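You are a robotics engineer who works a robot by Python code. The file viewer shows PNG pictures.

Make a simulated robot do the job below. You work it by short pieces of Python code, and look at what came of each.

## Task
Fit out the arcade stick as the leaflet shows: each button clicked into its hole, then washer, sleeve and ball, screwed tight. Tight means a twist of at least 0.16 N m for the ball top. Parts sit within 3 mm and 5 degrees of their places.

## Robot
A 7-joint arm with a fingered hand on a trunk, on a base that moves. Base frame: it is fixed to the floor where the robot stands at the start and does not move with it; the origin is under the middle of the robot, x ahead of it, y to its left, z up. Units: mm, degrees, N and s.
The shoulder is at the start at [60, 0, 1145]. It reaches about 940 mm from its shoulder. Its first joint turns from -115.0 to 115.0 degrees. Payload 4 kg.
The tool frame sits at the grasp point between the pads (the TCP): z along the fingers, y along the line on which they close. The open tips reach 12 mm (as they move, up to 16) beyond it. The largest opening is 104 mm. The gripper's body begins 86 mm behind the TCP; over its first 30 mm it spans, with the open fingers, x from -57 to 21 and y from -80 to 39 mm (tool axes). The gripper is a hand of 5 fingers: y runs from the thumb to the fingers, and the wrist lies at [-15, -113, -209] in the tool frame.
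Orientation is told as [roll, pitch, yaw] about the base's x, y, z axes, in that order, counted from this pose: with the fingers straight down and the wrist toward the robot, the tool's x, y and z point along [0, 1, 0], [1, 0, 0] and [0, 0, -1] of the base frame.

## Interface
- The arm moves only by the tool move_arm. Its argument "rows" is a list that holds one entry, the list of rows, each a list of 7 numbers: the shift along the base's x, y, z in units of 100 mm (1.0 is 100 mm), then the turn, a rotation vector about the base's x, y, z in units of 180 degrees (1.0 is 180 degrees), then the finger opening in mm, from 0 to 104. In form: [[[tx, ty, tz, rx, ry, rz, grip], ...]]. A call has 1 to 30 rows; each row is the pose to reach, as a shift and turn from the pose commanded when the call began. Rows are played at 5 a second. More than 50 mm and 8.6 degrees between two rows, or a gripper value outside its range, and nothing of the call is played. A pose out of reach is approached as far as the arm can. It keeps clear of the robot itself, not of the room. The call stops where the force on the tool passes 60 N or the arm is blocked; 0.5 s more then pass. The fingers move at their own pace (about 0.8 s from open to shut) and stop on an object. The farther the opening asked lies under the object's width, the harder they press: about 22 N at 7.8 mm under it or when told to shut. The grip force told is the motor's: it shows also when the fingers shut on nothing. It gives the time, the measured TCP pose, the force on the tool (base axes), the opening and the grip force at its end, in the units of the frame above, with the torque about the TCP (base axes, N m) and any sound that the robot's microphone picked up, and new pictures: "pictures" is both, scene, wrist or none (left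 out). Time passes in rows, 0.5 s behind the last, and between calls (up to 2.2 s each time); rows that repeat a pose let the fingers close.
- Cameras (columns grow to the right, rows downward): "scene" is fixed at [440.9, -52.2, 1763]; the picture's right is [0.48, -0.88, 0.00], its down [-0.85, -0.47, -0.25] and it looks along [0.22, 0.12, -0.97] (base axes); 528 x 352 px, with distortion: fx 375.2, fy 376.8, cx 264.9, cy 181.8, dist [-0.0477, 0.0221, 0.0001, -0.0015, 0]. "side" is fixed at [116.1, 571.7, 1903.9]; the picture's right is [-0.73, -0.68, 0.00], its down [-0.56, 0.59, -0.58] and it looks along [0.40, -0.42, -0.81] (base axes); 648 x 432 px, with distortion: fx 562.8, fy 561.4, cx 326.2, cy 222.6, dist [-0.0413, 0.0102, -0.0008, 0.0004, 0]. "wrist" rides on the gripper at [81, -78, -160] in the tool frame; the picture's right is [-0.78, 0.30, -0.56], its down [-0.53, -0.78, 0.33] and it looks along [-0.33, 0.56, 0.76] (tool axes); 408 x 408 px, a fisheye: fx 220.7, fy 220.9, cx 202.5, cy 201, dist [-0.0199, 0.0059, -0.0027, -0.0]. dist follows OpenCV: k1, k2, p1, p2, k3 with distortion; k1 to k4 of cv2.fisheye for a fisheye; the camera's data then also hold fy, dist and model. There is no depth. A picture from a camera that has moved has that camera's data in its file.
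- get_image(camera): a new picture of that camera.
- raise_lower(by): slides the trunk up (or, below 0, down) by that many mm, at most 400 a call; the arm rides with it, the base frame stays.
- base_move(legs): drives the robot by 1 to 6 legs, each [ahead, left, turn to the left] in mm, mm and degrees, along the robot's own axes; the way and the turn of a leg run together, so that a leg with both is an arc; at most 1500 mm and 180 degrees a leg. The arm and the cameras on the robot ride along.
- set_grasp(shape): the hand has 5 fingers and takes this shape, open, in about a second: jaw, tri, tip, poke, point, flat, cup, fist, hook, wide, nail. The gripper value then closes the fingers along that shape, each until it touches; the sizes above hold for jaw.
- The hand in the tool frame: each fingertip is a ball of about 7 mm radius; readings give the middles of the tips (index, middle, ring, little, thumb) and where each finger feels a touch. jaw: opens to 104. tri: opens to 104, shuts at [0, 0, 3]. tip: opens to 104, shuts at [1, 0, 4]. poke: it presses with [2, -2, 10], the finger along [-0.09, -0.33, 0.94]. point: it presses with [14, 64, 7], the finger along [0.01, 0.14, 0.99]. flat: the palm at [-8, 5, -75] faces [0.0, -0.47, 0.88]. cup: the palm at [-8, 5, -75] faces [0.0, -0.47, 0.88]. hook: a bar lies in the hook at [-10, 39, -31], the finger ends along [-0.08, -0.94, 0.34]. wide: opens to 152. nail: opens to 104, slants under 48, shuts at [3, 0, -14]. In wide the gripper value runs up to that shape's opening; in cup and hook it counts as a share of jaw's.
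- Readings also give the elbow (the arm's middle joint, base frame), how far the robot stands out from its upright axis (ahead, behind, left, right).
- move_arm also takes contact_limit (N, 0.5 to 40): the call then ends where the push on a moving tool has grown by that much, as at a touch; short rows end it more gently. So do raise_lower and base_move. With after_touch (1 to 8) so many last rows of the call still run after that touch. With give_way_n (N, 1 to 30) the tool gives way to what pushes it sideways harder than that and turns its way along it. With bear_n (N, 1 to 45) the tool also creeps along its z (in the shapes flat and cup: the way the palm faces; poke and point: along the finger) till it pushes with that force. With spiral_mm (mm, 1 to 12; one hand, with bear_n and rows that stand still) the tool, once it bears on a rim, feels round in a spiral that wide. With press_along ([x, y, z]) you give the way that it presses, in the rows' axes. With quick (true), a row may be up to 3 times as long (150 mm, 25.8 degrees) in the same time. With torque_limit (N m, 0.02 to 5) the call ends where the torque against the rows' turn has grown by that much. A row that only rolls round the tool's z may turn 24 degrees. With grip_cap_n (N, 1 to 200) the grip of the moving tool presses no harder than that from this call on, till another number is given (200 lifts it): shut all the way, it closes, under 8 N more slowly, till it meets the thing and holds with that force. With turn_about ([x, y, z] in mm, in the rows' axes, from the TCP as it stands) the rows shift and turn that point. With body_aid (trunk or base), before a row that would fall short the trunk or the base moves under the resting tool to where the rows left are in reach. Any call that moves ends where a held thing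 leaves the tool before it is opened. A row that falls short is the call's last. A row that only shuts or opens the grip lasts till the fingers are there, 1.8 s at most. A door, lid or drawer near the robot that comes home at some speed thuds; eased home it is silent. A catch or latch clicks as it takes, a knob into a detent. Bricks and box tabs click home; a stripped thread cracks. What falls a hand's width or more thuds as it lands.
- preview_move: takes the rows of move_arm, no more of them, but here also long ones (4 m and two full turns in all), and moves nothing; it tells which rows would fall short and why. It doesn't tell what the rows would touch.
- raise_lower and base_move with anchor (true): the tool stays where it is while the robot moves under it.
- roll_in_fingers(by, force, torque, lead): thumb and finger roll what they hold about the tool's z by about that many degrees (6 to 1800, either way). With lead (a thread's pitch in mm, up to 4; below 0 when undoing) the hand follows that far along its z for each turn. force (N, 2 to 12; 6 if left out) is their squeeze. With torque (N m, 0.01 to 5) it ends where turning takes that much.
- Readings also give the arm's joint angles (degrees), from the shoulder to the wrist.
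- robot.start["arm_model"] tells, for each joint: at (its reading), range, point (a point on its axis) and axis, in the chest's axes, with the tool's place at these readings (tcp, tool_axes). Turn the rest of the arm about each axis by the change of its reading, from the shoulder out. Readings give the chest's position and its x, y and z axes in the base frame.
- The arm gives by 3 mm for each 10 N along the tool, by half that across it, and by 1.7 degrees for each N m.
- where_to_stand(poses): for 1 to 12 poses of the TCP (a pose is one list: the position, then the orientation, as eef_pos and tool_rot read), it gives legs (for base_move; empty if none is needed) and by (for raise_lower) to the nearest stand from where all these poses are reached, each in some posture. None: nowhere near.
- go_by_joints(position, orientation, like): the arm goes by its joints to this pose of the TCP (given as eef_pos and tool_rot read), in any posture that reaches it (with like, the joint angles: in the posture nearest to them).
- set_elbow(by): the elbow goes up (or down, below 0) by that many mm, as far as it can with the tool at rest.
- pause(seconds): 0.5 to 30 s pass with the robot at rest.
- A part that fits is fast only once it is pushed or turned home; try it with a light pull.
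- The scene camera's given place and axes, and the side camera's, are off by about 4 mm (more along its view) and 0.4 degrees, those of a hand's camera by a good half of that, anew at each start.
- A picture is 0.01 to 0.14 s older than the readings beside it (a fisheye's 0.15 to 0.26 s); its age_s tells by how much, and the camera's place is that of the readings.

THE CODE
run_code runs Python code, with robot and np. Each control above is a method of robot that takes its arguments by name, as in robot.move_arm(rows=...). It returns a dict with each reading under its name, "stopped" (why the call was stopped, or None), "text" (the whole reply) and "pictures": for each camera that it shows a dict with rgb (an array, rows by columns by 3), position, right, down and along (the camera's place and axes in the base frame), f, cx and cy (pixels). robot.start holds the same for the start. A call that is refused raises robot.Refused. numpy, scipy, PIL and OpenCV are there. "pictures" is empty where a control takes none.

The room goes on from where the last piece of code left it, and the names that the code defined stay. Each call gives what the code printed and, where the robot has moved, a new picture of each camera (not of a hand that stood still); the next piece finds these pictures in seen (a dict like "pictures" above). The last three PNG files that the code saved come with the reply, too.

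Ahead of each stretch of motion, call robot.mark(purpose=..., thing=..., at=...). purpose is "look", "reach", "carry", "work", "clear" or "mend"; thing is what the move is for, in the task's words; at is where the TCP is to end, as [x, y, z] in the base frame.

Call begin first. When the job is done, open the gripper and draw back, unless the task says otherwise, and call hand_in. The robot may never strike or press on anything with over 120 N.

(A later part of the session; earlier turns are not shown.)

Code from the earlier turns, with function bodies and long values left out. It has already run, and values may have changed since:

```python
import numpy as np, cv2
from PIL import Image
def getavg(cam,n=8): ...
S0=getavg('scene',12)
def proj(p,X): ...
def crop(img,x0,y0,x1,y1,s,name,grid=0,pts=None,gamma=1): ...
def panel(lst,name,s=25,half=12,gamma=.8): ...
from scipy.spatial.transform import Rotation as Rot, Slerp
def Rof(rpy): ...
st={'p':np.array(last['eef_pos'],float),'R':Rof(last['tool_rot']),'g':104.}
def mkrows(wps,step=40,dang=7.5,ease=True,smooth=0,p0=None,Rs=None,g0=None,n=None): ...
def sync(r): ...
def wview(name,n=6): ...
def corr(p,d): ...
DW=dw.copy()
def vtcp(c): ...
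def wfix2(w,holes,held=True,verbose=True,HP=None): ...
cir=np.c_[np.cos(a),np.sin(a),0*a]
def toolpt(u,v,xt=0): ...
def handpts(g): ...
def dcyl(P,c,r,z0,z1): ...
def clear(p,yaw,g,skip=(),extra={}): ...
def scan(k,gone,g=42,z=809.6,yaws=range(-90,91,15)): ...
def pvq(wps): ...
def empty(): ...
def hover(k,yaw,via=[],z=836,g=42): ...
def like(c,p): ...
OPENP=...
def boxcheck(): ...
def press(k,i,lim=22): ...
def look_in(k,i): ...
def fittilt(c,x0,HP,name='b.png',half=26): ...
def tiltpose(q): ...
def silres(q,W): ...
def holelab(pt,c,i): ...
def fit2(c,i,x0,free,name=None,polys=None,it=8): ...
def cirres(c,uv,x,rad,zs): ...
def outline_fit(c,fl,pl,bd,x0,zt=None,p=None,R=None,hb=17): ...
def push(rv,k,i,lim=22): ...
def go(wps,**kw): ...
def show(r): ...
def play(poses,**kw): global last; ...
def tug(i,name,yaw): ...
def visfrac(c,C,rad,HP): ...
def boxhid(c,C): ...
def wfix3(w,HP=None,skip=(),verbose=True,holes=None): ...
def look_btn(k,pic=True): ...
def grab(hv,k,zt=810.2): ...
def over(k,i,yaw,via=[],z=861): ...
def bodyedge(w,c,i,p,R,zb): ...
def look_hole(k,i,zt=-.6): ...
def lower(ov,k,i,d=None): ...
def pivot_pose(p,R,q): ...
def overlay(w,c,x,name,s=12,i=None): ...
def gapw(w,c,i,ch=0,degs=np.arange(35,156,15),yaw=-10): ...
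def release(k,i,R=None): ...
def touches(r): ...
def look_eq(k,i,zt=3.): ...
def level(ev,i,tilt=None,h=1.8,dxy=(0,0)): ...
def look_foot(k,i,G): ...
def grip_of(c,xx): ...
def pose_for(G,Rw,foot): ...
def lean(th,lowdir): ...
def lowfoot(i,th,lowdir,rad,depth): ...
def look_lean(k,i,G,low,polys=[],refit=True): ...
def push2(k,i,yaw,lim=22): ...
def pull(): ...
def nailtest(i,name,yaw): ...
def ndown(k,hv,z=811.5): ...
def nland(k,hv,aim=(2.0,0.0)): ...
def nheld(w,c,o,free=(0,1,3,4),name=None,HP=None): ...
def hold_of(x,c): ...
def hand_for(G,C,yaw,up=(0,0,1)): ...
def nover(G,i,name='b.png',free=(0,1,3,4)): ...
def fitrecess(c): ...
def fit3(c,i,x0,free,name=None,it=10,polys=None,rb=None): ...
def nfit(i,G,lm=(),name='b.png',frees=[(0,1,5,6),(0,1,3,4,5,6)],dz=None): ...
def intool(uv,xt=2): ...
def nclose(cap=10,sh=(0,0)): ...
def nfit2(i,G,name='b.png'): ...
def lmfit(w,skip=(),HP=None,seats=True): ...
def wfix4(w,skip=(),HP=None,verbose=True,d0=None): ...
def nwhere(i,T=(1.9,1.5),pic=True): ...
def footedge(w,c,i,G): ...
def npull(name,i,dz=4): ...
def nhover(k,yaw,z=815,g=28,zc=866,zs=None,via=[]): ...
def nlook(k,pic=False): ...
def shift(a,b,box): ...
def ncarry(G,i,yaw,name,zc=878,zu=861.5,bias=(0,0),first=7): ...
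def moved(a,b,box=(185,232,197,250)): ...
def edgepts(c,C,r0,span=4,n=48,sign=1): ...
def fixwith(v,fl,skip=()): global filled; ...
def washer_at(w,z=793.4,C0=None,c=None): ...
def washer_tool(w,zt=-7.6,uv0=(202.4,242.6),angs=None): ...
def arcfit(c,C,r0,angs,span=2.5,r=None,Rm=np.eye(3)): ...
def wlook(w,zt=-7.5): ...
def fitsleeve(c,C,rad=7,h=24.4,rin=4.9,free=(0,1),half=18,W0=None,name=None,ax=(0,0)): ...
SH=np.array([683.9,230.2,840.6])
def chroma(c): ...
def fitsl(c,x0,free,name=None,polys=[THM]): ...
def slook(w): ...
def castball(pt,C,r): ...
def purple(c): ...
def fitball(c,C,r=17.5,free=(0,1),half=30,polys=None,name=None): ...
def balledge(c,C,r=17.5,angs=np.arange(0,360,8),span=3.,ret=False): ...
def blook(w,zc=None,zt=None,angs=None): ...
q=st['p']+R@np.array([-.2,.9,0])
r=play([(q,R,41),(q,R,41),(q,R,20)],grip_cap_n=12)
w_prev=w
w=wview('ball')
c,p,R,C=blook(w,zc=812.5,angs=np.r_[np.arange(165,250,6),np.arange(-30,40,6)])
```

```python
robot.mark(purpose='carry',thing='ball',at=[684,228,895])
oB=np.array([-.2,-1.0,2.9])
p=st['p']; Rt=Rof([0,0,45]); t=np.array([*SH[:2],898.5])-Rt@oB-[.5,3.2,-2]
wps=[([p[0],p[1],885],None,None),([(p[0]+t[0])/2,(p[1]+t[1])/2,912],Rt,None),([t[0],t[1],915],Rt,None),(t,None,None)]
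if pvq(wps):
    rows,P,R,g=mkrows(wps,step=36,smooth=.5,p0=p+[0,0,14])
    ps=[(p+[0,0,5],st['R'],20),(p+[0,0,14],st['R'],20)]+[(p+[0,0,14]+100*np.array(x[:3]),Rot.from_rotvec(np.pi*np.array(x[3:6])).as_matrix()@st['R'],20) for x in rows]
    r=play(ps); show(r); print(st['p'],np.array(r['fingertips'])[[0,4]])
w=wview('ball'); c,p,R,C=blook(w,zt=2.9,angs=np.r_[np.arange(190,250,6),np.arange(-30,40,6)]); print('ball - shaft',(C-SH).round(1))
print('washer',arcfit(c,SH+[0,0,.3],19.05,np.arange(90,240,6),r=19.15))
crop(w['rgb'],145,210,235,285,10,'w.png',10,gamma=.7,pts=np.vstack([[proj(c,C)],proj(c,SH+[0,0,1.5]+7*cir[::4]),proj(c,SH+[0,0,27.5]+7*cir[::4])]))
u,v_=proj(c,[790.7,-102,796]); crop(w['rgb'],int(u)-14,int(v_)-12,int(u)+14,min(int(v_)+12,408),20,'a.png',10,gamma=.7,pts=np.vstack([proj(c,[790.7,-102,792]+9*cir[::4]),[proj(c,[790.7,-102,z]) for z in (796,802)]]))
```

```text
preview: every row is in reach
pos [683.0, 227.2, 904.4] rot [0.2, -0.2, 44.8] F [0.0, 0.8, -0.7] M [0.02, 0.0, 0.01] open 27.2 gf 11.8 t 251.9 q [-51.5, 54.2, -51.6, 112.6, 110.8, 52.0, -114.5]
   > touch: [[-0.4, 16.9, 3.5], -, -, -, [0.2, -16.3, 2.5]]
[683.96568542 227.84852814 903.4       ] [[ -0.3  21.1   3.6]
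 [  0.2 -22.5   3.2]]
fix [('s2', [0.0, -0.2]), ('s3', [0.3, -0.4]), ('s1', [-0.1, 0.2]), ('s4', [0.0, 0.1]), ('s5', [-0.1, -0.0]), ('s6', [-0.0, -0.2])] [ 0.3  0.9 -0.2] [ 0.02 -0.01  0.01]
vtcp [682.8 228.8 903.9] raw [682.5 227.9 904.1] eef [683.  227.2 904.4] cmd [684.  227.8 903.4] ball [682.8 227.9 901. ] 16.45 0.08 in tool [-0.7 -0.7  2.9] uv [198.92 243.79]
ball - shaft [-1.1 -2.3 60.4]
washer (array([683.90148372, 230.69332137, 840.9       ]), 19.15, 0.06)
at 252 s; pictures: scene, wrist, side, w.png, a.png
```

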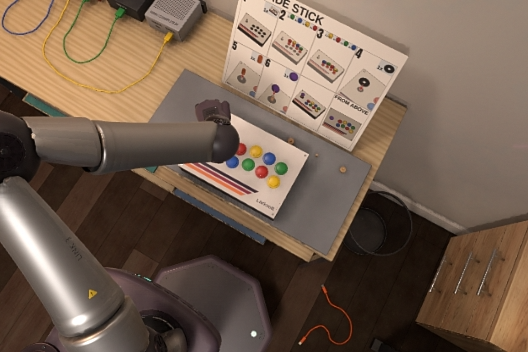

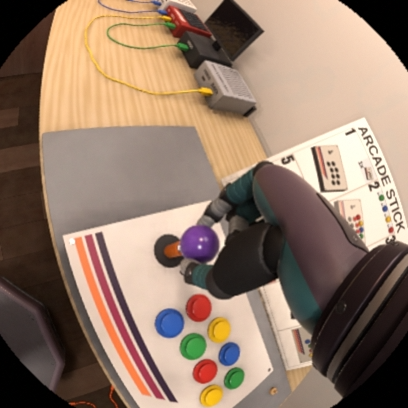

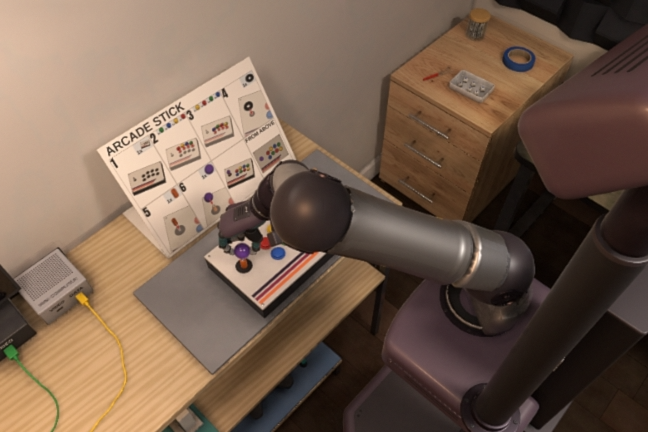

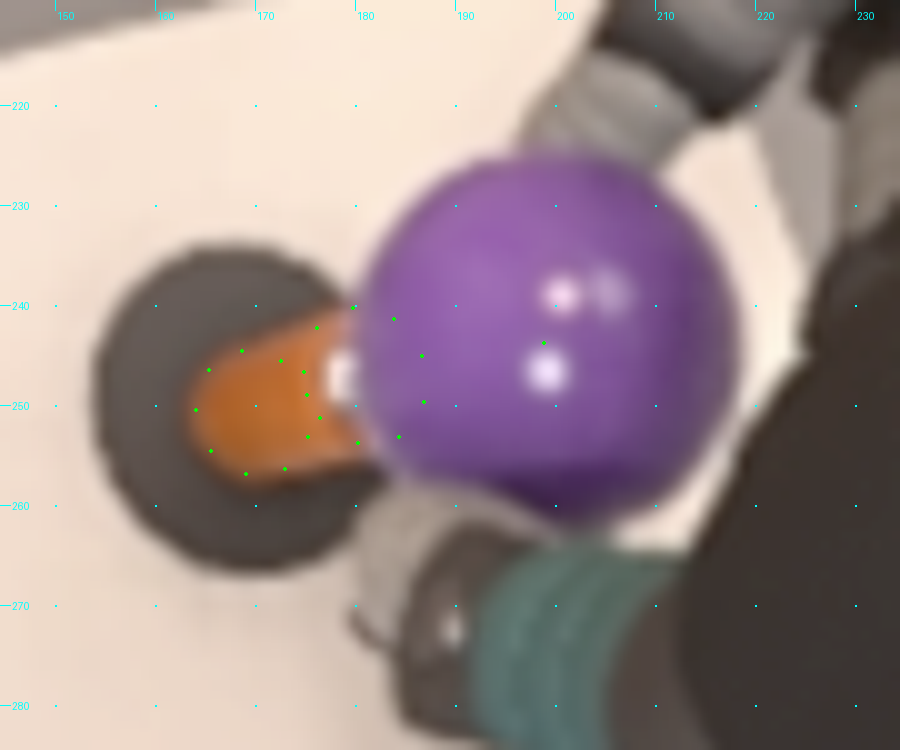

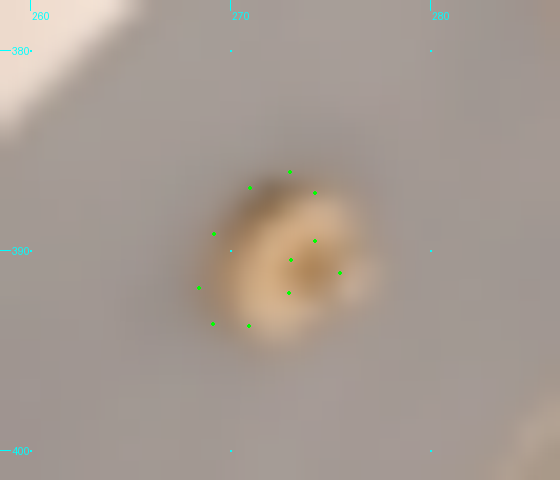

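```python
p=st['p']; r=go([(p+[1.2,1.9,-3],None,None),(p+[1.2,1.9,-5.2],None,None)],step=3,ease=False,smooth=0,contact_limit=2)
def ballat(w,pic=True):
    c=wfix4(w,HP=OPENP); p,R=vtcp(c); C=p+R@np.array([-.3,-.8,2.9]); 
    print('vtcp',p.round(1),'raw',vtcp(corr(w,DW))[0].round(1),'eef',w['tcp'],'cmd',st['p'].round(1),'ball-shaft (carried)',(C-SH).round(1))
    Cb,rr,e=balledge(c,C,r=17.,angs=np.r_[np.arange(200,250,6),np.arange(-30,40,6)]); print('seen uv',proj(c,Cb).round(2),round(rr,1),'washer',arcfit(c,SH+[0,0,.3],19.05,np.arange(90,240,6),r=19.15)[0].round(1))
    if pic: crop(w['rgb'],150,210,235,285,9,'w.png',10,gamma=.7,pts=np.vstack([[proj(c,C)],proj(c,SH+[0,0,1.5]+7*cir[::4])]))
    return c,C
w=wview('ball'); c,C=ballat(w)
```

```text
pos [685.0, 229.2, 898.6] rot [0.3, -0.1, 44.9] F [-0.4, 0.1, -0.2] M [-0.01, 0.02, -0.05] open 27.2 gf 12.5 t 252.7 q [-51.3, 55.0, -51.0, 112.0, 111.5, 51.9, -114.8]
   > touch: [[-0.1, 17.2, 4.0], -, -, -, [0.3, -16.4, 2.1]]
   cmd [685.2 229.7 898.2] [ 0.  0. 45.]
fix [('s2', [0.1, -0.1]), ('s3', [0.1, -0.3]), ('s1', [-0.2, 0.1]), ('s4', [0.1, 0.0]), ('s5', [0.0, -0.0]), ('s6', [-0.0, -0.2])] [-0.5  1.7 -0.2] [ 0.02 -0.01  0.01]
vtcp [684.4 232.1 899.1] raw [684.9 230.4 899.3] eef [685.  229.2 898.6] cmd [685.2 229.7 898.2] ball-shaft (carried) [ 0.2  1.2 55.6]
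seen uv [199.01 243.73] 16.3 washer [683.9 230.5 840.9]
at 253 s; pictures: scene, wrist, side, w.png
```

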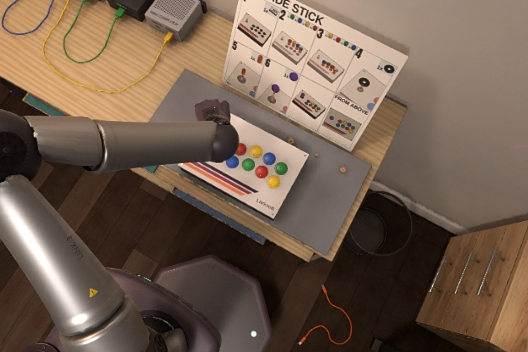

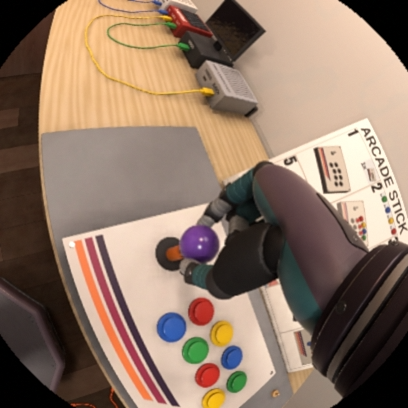

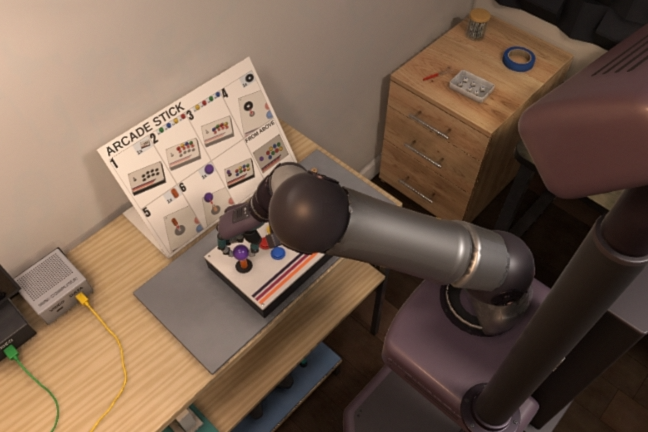

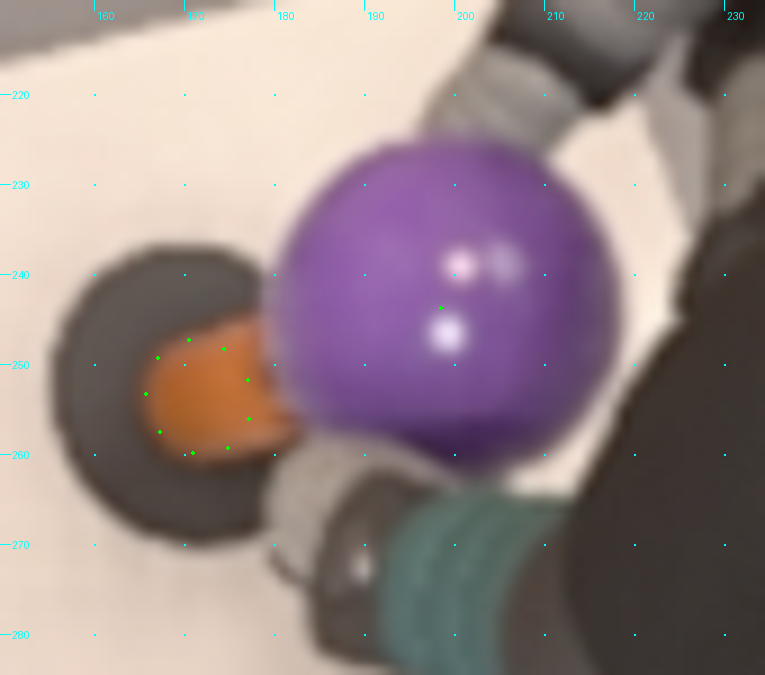

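```python
p=st['p']; r=go([(p+[-.1,-1.4,-1.8],None,None)],n=2,ease=False,smooth=0,contact_limit=2)
w=wview('ball'); c,C=ballat(w)
```

```text
pos [685.1, 228.9, 896.3] rot [0.1, -0.1, 45.0] F [-0.2, -0.7, -0.9] M [0.02, -0.05, 0.02] open 27.2 gf 12.8 t 253.6 q [-50.8, 55.4, -50.8, 111.9, 111.9, 52.1, -115.3]
   > touch: [[0.5, 16.9, 4.7], -, -, -, [0.1, -17.3, 1.7]]
   cmd [685.1 228.3 896.4] [ 0.  0. 45.]
fix [('s2', [0.0, -0.2]), ('s3', [0.1, -0.5]), ('s1', [-0.2, 0.1]), ('s4', [-0.1, -0.0]), ('s5', [-0.1, -0.2]), ('s6', [-0.0, -0.3])] [ 1.   2.8 -0.2] [ 0.02 -0.01  0.02]
vtcp [685.2 231.  895.5] raw [684.2 228.  895.7] eef [685.1 228.9 896.3] cmd [685.1 228.3 896.4] ball-shaft (carried) [ 0.9 -0.  52. ]
seen uv [199.  243.8] 16.4 washer [683.7 230.7 840.9]
at 254 s; pictures: scene, wrist, side, w.png
```

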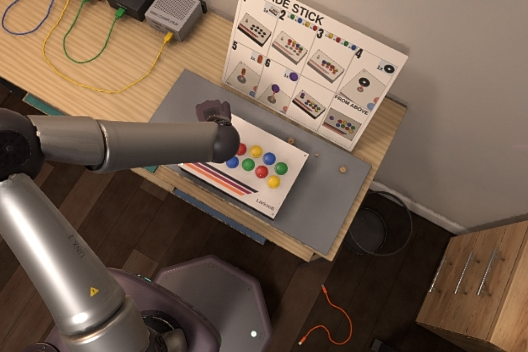

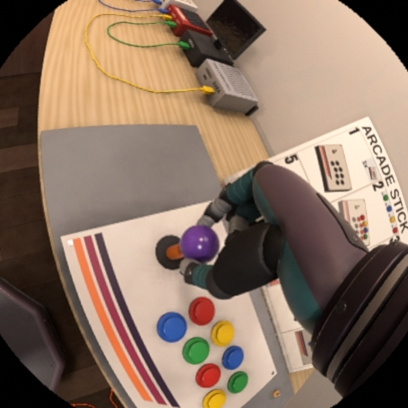

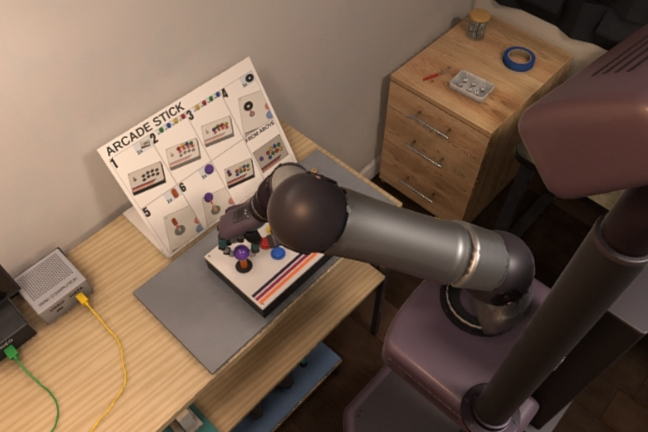

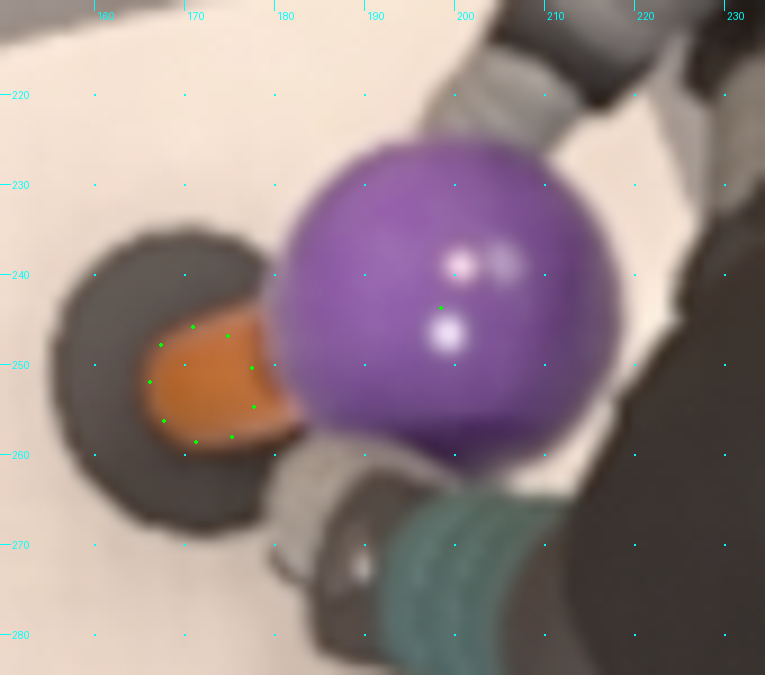

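```python
p=st['p']; r=go([(p+[-.4,0,-.8],None,None),(p+[-.4,0,-9],None,None)],step=1.2,ease=False,smooth=0,contact_limit=3)
w_prev=w; w=wview('ball'); c,C=ballat(w); panel([(w_prev,192,246),(w,192,246)],'p.png',s=9,half=35,gamma=.7)
```

```text
pos [684.3, 228.5, 890.4] rot [0.1, -0.1, 45.0] F [-0.4, 1.3, -0.2] M [0.01, -0.03, -0.05] open 27.4 gf 11.7 t 255.4 q [-50.5, 56.0, -50.3, 111.8, 112.8, 52.1, -115.9]
   > touch: [[0.7, 17.1, 4.1], -, -, -, [-0.2, -16.3, 2.9]]
   > stopped in row 7: the force on the tool changed by as much as was asked; the commanded pose now lies on the row's line, as far along as the tool got
   cmd [684.3 228.5 890.4] [ 0.1 -0.1 45. ]
fix [('s2', [0.2, -0.3]), ('s3', [0.1, -0.7]), ('s1', [-0.1, 0.2]), ('s4', [-0.0, 0.2]), ('s5', [-0.0, -0.0]), ('s6', [-0.0, -0.3])] [ 0.4  1.8 -0.3] [ 0.03 -0.02  0.02]
vtcp [684.9 231.2 890.7] raw [684.5 229.2 891.1] eef [684.3 228.5 890.4] cmd [684.3 228.5 890.4] ball-shaft (carried) [ 0.6  0.2 47.2]
seen uv [198.54 243.1 ] 16.4 washer [683.8 231.  840.9]
at 255 s; pictures: scene, wrist, side, w.png, p.png
```

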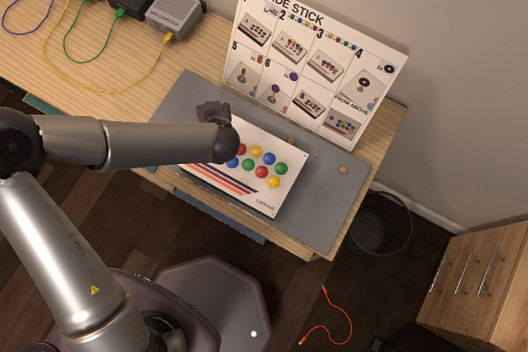

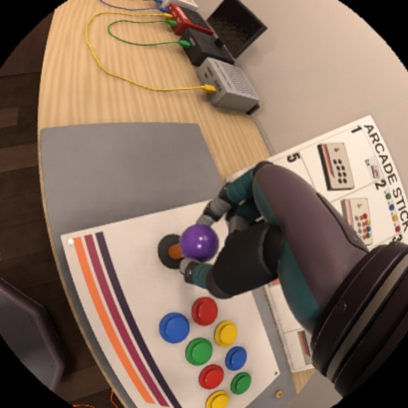

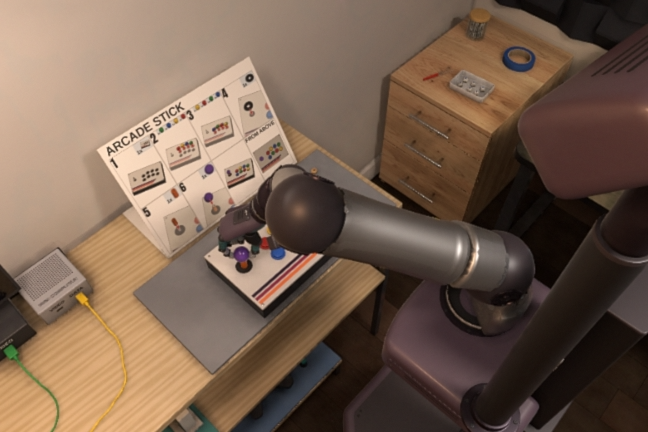

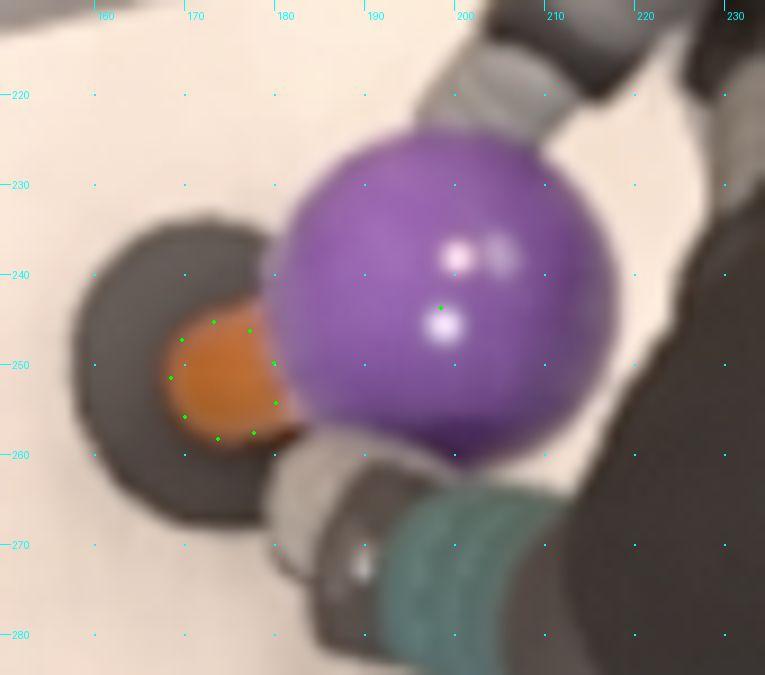

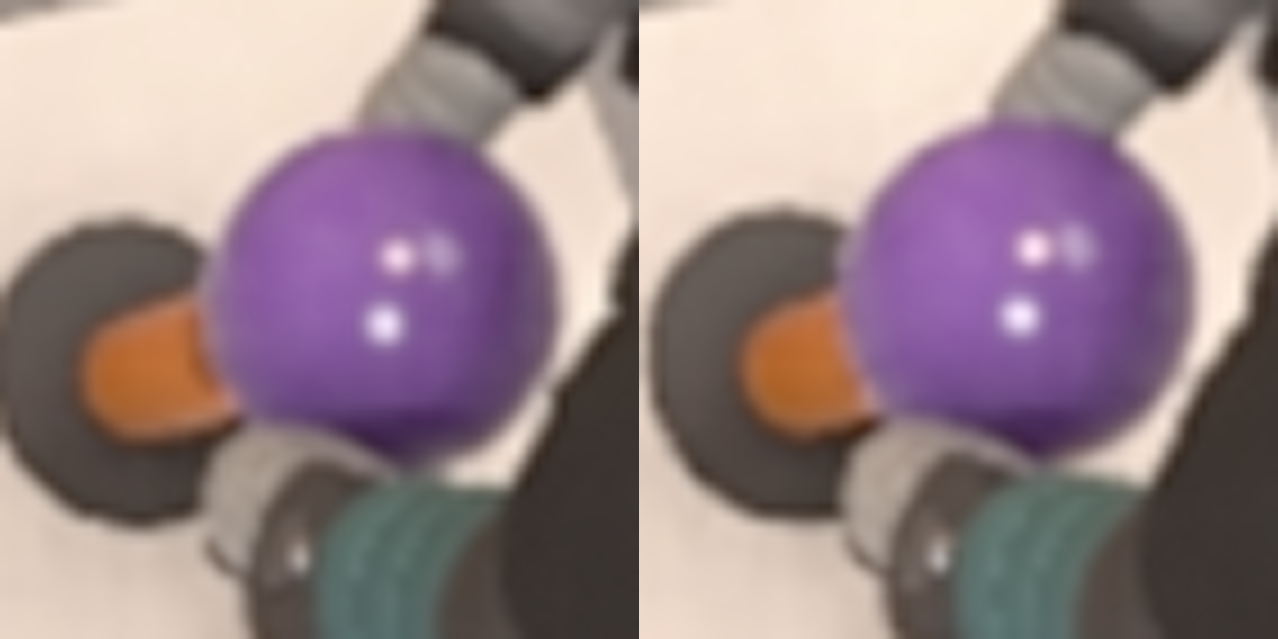

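```python
robot.mark(purpose='work',thing='ball',at=[684,228,887])
vstart=(w,c)
r=robot.roll_in_fingers(by=400,force=7,torque=0.22,lead=1.0); last=r; print(r['text']); sync(r); st['g']=r['opening']
w_prev=w; w=wview('ball'); c,C=ballat(w); panel([(w_prev,192,246),(w,192,246)],'p.png',s=9,half=35,gamma=.7)
```

```text
clock: 275.9
eef_pos: [684.9, 228.3, 891.1]
tool_rot: [0.1, -0.1, 45.0]
contact_force: [0.0, -0.3, 0.1]
moment: [0.0, 0.02, 0.0]
opening: 32.6
grip_force: 0.0
shape: tip
fingertips: [[7.2, 23.5, 4.3], [-9.7, -3.4, -51.5], [-25.2, -5.8, -59.3], [-35.4, -7.1, -65.8], [-6.2, -25.1, 3.0]]
joint angles: [-50.5, 56.1, -50.3, 111.8, 112.8, 52.2, -116.0]
elbow: [413.7, 286.4, 1343.9]
trunk travel left (down, up): [-730.0, 260.0]
robot x, y, heading: [170.8, 60.6, 0.3]
stands out: [574.0, 276.0, 308.0, 276.0]
chest position: [173.0, 62.7, 1151.0]
chest axes: [[1.0, 0.0055, -0.0014], [-0.0055, 1.0, -0.0015], [0.0014, 0.0015, 1.0]]
fingers rolled: 401.0
strokes: 10
fix [('s2', [0.7, -1.0]), ('s3', [0.6, -1.4]), ('s1', [0.1, -0.1]), ('s4', [0.0, -0.0]), ('s5', [0.1, -0.4]), ('s6', [0.2, -0.9])] [-0.8  2.1 -0.6] [ 0.03 -0.04  0.04]
vtcp [684.6 230.4 890.6] raw [685.5 228.2 891.2] eef [684.9 228.3 891.1] cmd [684.9 228.3 891.1] ball-shaft (carried) [ 0.4 -0.5 47.1]
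seen uv [197.61 242.26] 16.3 washer [683.9 231.2 840.9]
at 276 s; pictures: scene, wrist, side, w.png, p.png
```

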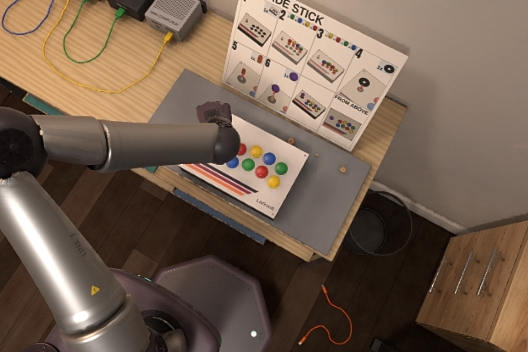

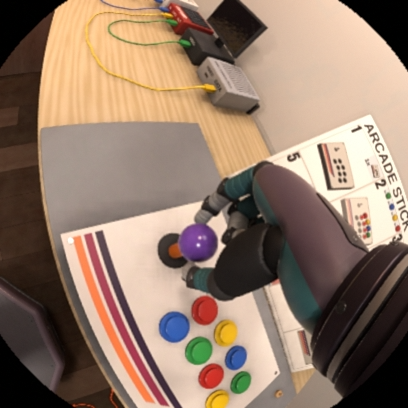

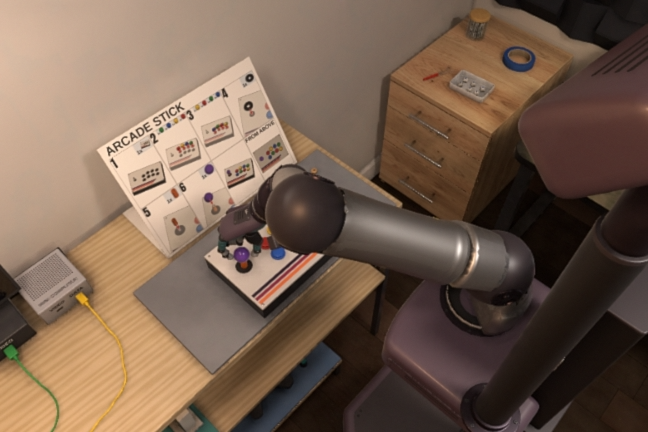

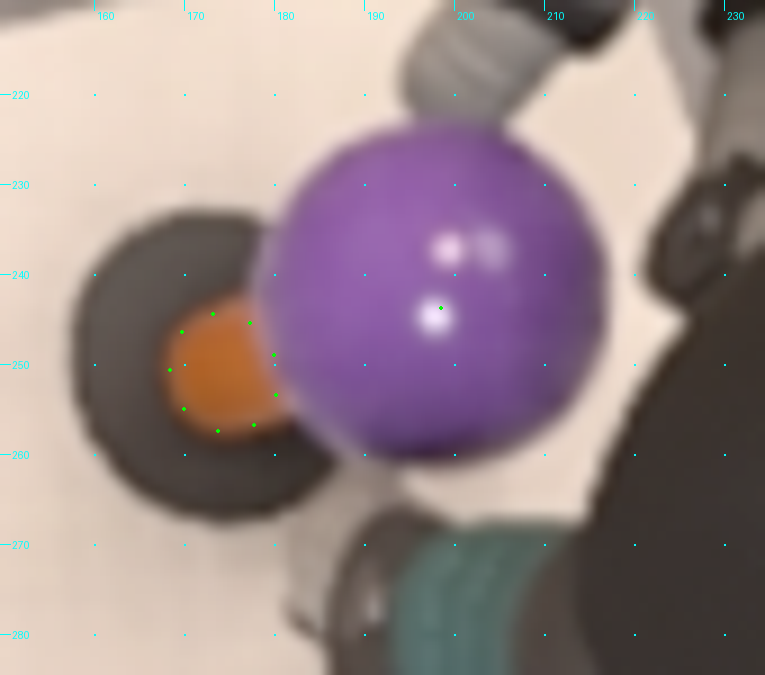

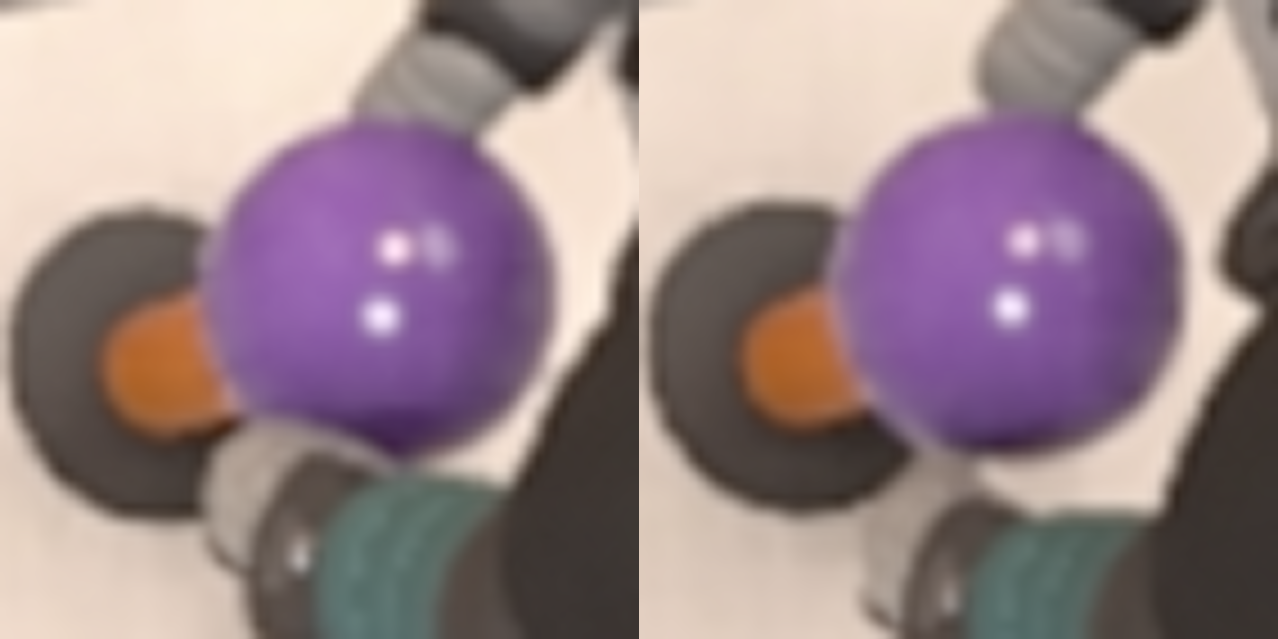

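```python
def ballz(w,c):
    p,R=vtcp(c); Cb,rr,e=balledge(c,SH+[0,0,46],r=17.,angs=np.r_[np.arange(200,250,6),np.arange(-30,40,6)])
    Wc=arcfit(c,SH+[0,0,.3],19.05,np.arange(90,240,6),r=19.15)[0]
    o=c['position']; d=Cb-o; t=(np.array([Wc[0],SH[1]])-o[:2])@d[:2]/(d[:2]@d[:2]); X=o+t*d; return (X-SH).round(2)
print(ballz(*vstart),ballz(w,c))
r=robot.roll_in_fingers(by=1150,force=8,torque=0.22,lead=1.25); last=r; print(r['text']); sync(r); st['g']=r['opening']
w_prev=w; w=wview('ball'); c,C=ballat(w,False); print(ballz(w,c)); panel([(w_prev,192,246),(w,192,246)],'p.png',s=9,half=35,gamma=.7)
```

```text
[-0.03  0.78 48.44] [ 0.01  0.97 47.02]
clock: 330.9
eef_pos: [685.7, 231.2, 887.6]
tool_rot: [0.5, 0.2, 6.9]
contact_force: [-0.3, -0.3, 0.2]
mean force: [-0.07, -0.24, 0.04]
moment: [0.02, 0.02, 0.03]
opening: 37.1
grip_force: 0.0
shape: tip
fingertips: [[0.0, 25.1, 3.8], [-8.6, -3.8, -47.1], [-24.2, -7.2, -55.1], [-36.5, -8.2, -62.5], [0.3, -28.2, 3.5]]
joint angles: [-59.9, 53.1, -46.8, 115.4, 127.5, 22.4, -92.0]
elbow: [369.2, 301.2, 1363.2]
trunk travel left (down, up): [-730.0, 260.0]
robot x, y, heading: [170.9, 60.6, 0.3]
stands out: [564.0, 276.0, 324.0, 276.0]
chest position: [172.8, 62.9, 1151.0]
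chest axes: [[1.0, 0.0055, -0.0012], [-0.0055, 1.0, -0.0017], [0.0012, 0.0017, 1.0]]
fingers rolled: 781.0
strokes: 20
stopped: the twist at the wrist rose to the torque asked for
fix [('s5', [0.2, 0.0]), ('s6', [0.4, -0.2]), ('s7', [-0.1, -0.4])] [-0.2  0.  -0. ] [ 0.   -0.01  0.  ]
vtcp [686.1 232.2 887.1] raw [686.3 232.1 887.2] eef [685.7 231.2 887.6] cmd [685.7 231.2 887.6] ball-shaft (carried) [ 1.4  1.6 43.6]
seen uv [199.23 245.48] 16.7 washer [684.1 231.3 840.9]
[ 0.47  0.26 43.76]
at 331 s; pictures: scene, wrist, side, p.png
```

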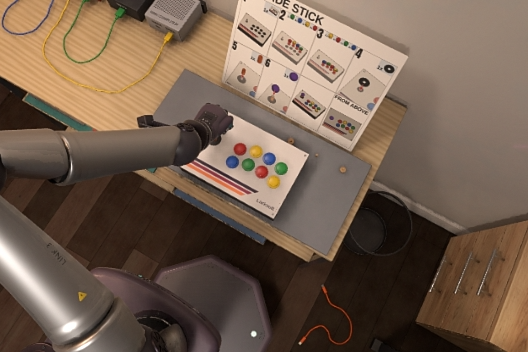

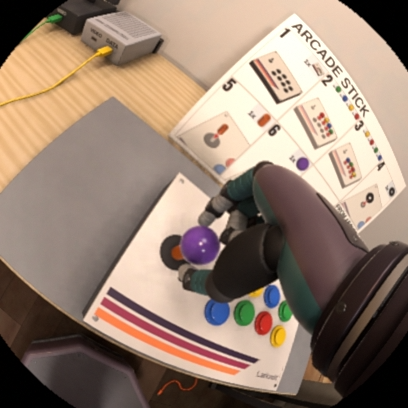

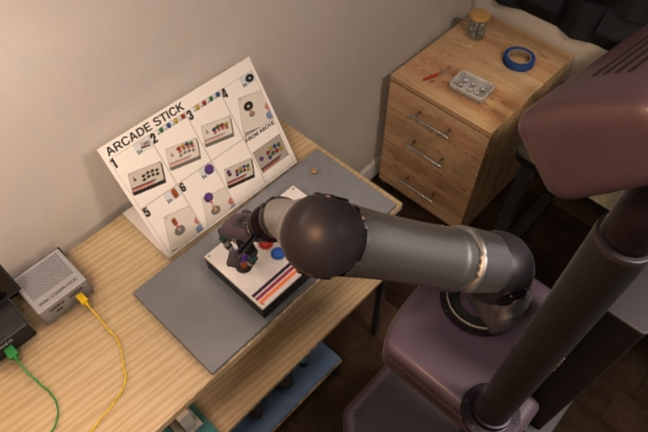

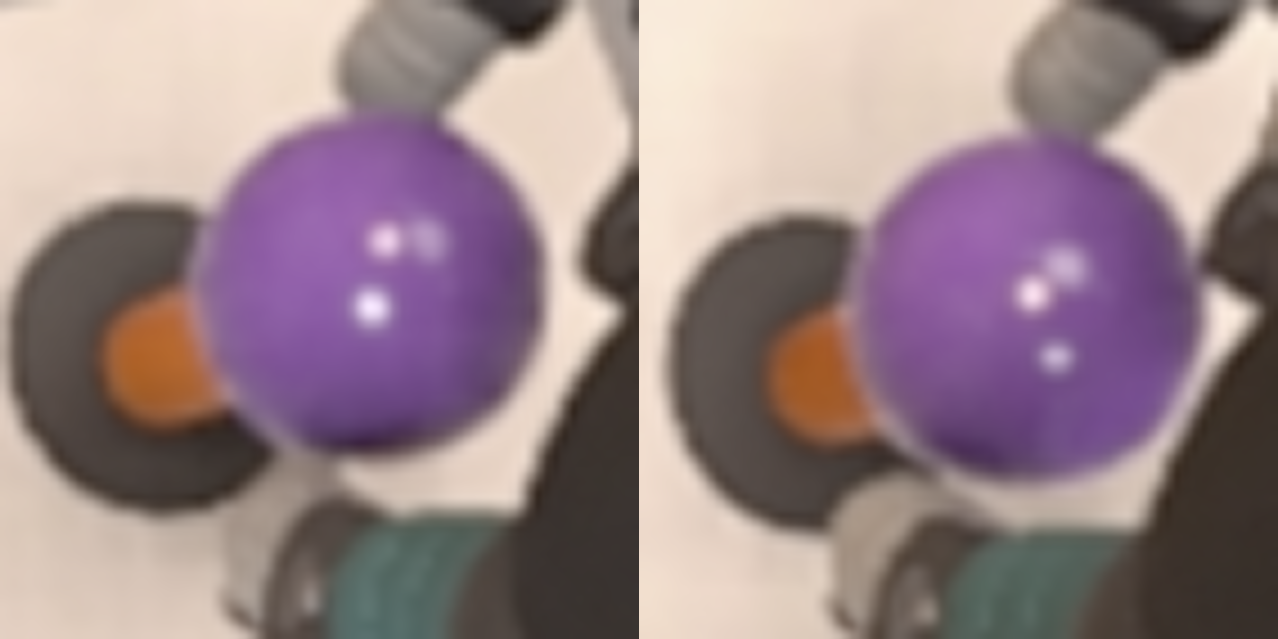

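```python
robot.mark(purpose='work',thing='ball',at=[684,230,887])
R=Rof([0,0,33]); t=st['p']+[-1.3,-1.3,.3]
r=go([(t,R,39)],dang=8,quiet=True)
r=play([(t,R,20)],grip_cap_n=18); show(r)
w=wview('ball'); c,C=ballat(w,False)
F=np.array(r['contact_force'])
if np.linalg.norm(F)<8:
    p=st['p']; R=st['R']
    r=play([(p,Rot.from_euler('z',-2.0*k,degrees=True).as_matrix()@R,20) for k in range(1,15)],torque_limit=0.19); show(r)
    w_prev=w; w=wview('ball'); panel([(w_prev,192,246),(w,192,246)],'p.png',s=9,half=35,gamma=.7)
```

```text
pos [684.0, 228.2, 887.4] rot [0.3, -0.1, 33.1] F [0.6, 2.2, -0.8] M [0.04, -0.04, 0.04] open 26.1 gf 18.3 t 333.8 q [-53.9, 55.6, -49.6, 114.3, 119.4, 43.9, -109.8]
   > mean force: [0.88, 1.02, 0.07]
   > touch: [[-0.6, 18.3, 4.0], -, -, -, [-1.5, -15.5, 3.0]]
fix [('s2', [0.2, -0.4]), ('s3', [0.2, -0.7]), ('s1', [0.0, 0.3]), ('s4', [-0.0, 0.4]), ('s5', [-0.1, 0.0]), ('s6', [0.0, -0.4]), ('s7', [-0.2, -0.7])] [ 0.5  3.1 -0.7] [ 0.04 -0.05  0.03]
vtcp [684.6 231.9 885.8] raw [684.2 228.6 886.6] eef [684.  228.2 887.4] cmd [684.4 229.9 887.9] ball-shaft (carried) [ 0.2  1.1 42.3]
seen uv [199.77 243.54] 16.4 washer [684.  231.1 840.9]
pos [684.8, 228.3, 886.3] rot [0.2, -0.1, 17.0] F [-0.1, 0.0, 0.0] M [0.02, -0.02, 0.27] open 26.8 gf 17.5 t 336.8 q [-58.4, 54.4, -48.7, 115.8, 125.9, 31.5, -99.9]
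   > touch: [[2.5, 15.7, 4.6], -, -, -, [-1.9, -17.1, 2.6]]
   > stopped in row 9: the torque grew by the amount asked; the commanded pose is now the measured one
at 337 s; pictures: scene, wrist, side, p.png
```

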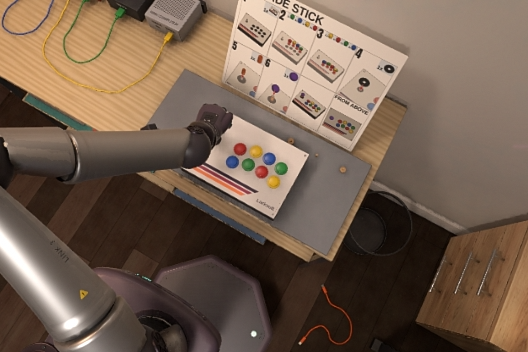

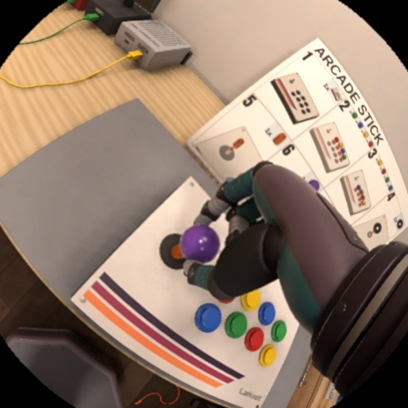

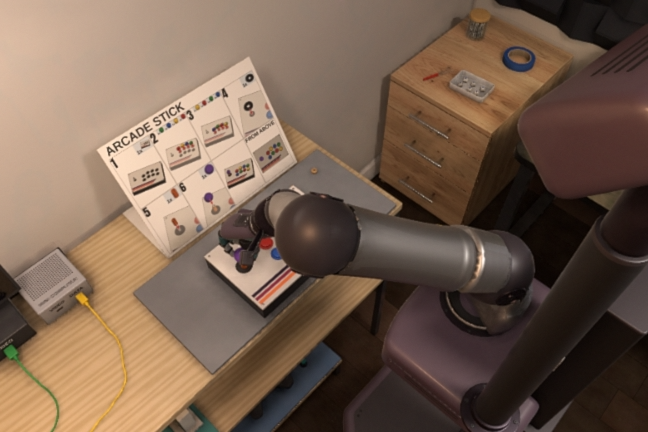

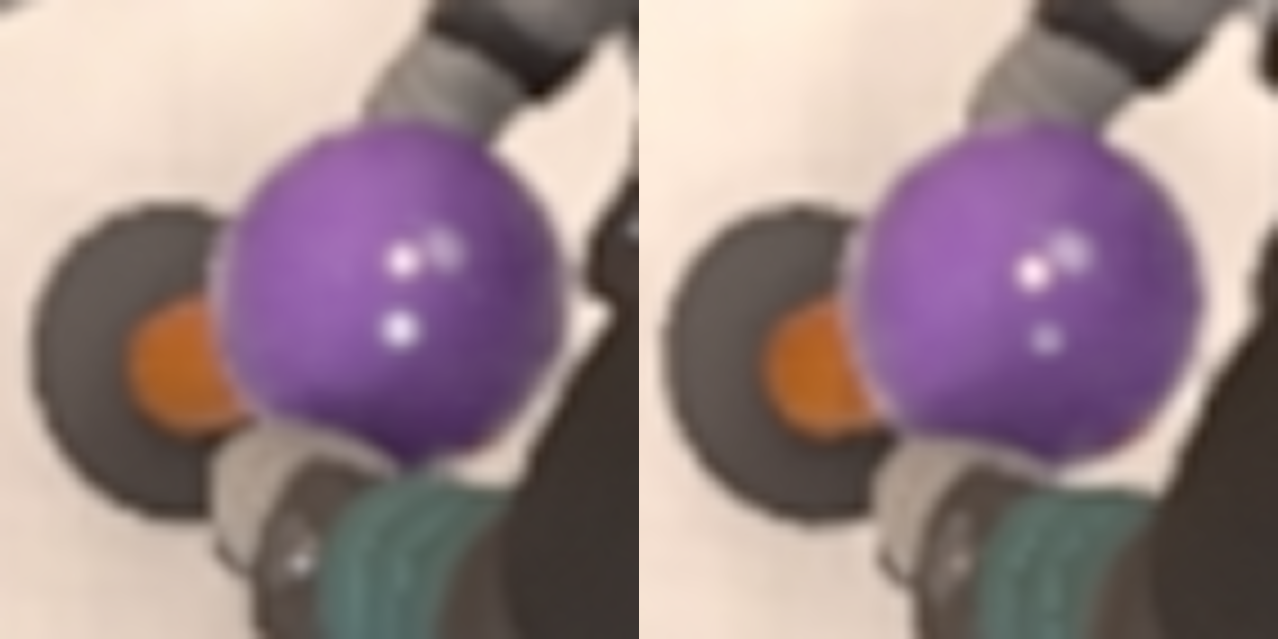

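```python
robot.mark(purpose='clear',thing='ball',at=[660,200,990])
p=st['p']; wps=[([p[0],p[1],935],None,60),([660,200,990],[0,0,22],60)]
if pvq(wps): r=go(wps,pre=[50,55],step=30,smooth=.6)
w=wview('end'); s=getavg('scene'); d=getavg('side')
crop(w['rgb'],0,0,408,408,2.6,'w.png')
S=np.array(Image.fromarray(s['rgb']).resize((792,528),Image.BICUBIC)); S0_=np.array(Image.fromarray(S0['rgb']).resize((792,528),Image.BICUBIC)); Image.fromarray(np.vstack([S0_,S])).save('s.png')
crop(d['rgb'],90,50,420,380,3.5,'d.png')
```

```text
preview: every row is in reach
pos [660.5, 201.2, 989.7] rot [0.0, -0.2, 22.0] F [0.8, 0.8, -1.2] M [0.0, 0.01, 0.03] open 60.2 gf 0.1 t 339.7 q [-58.9, 31.9, -53.6, 121.5, 96.6, 27.1, -90.3]
   cmd [660. 200. 990.] [ 0.  0. 22.]
at 340 s; pictures: scene, wrist, side, w.png, s.png, d.png
```

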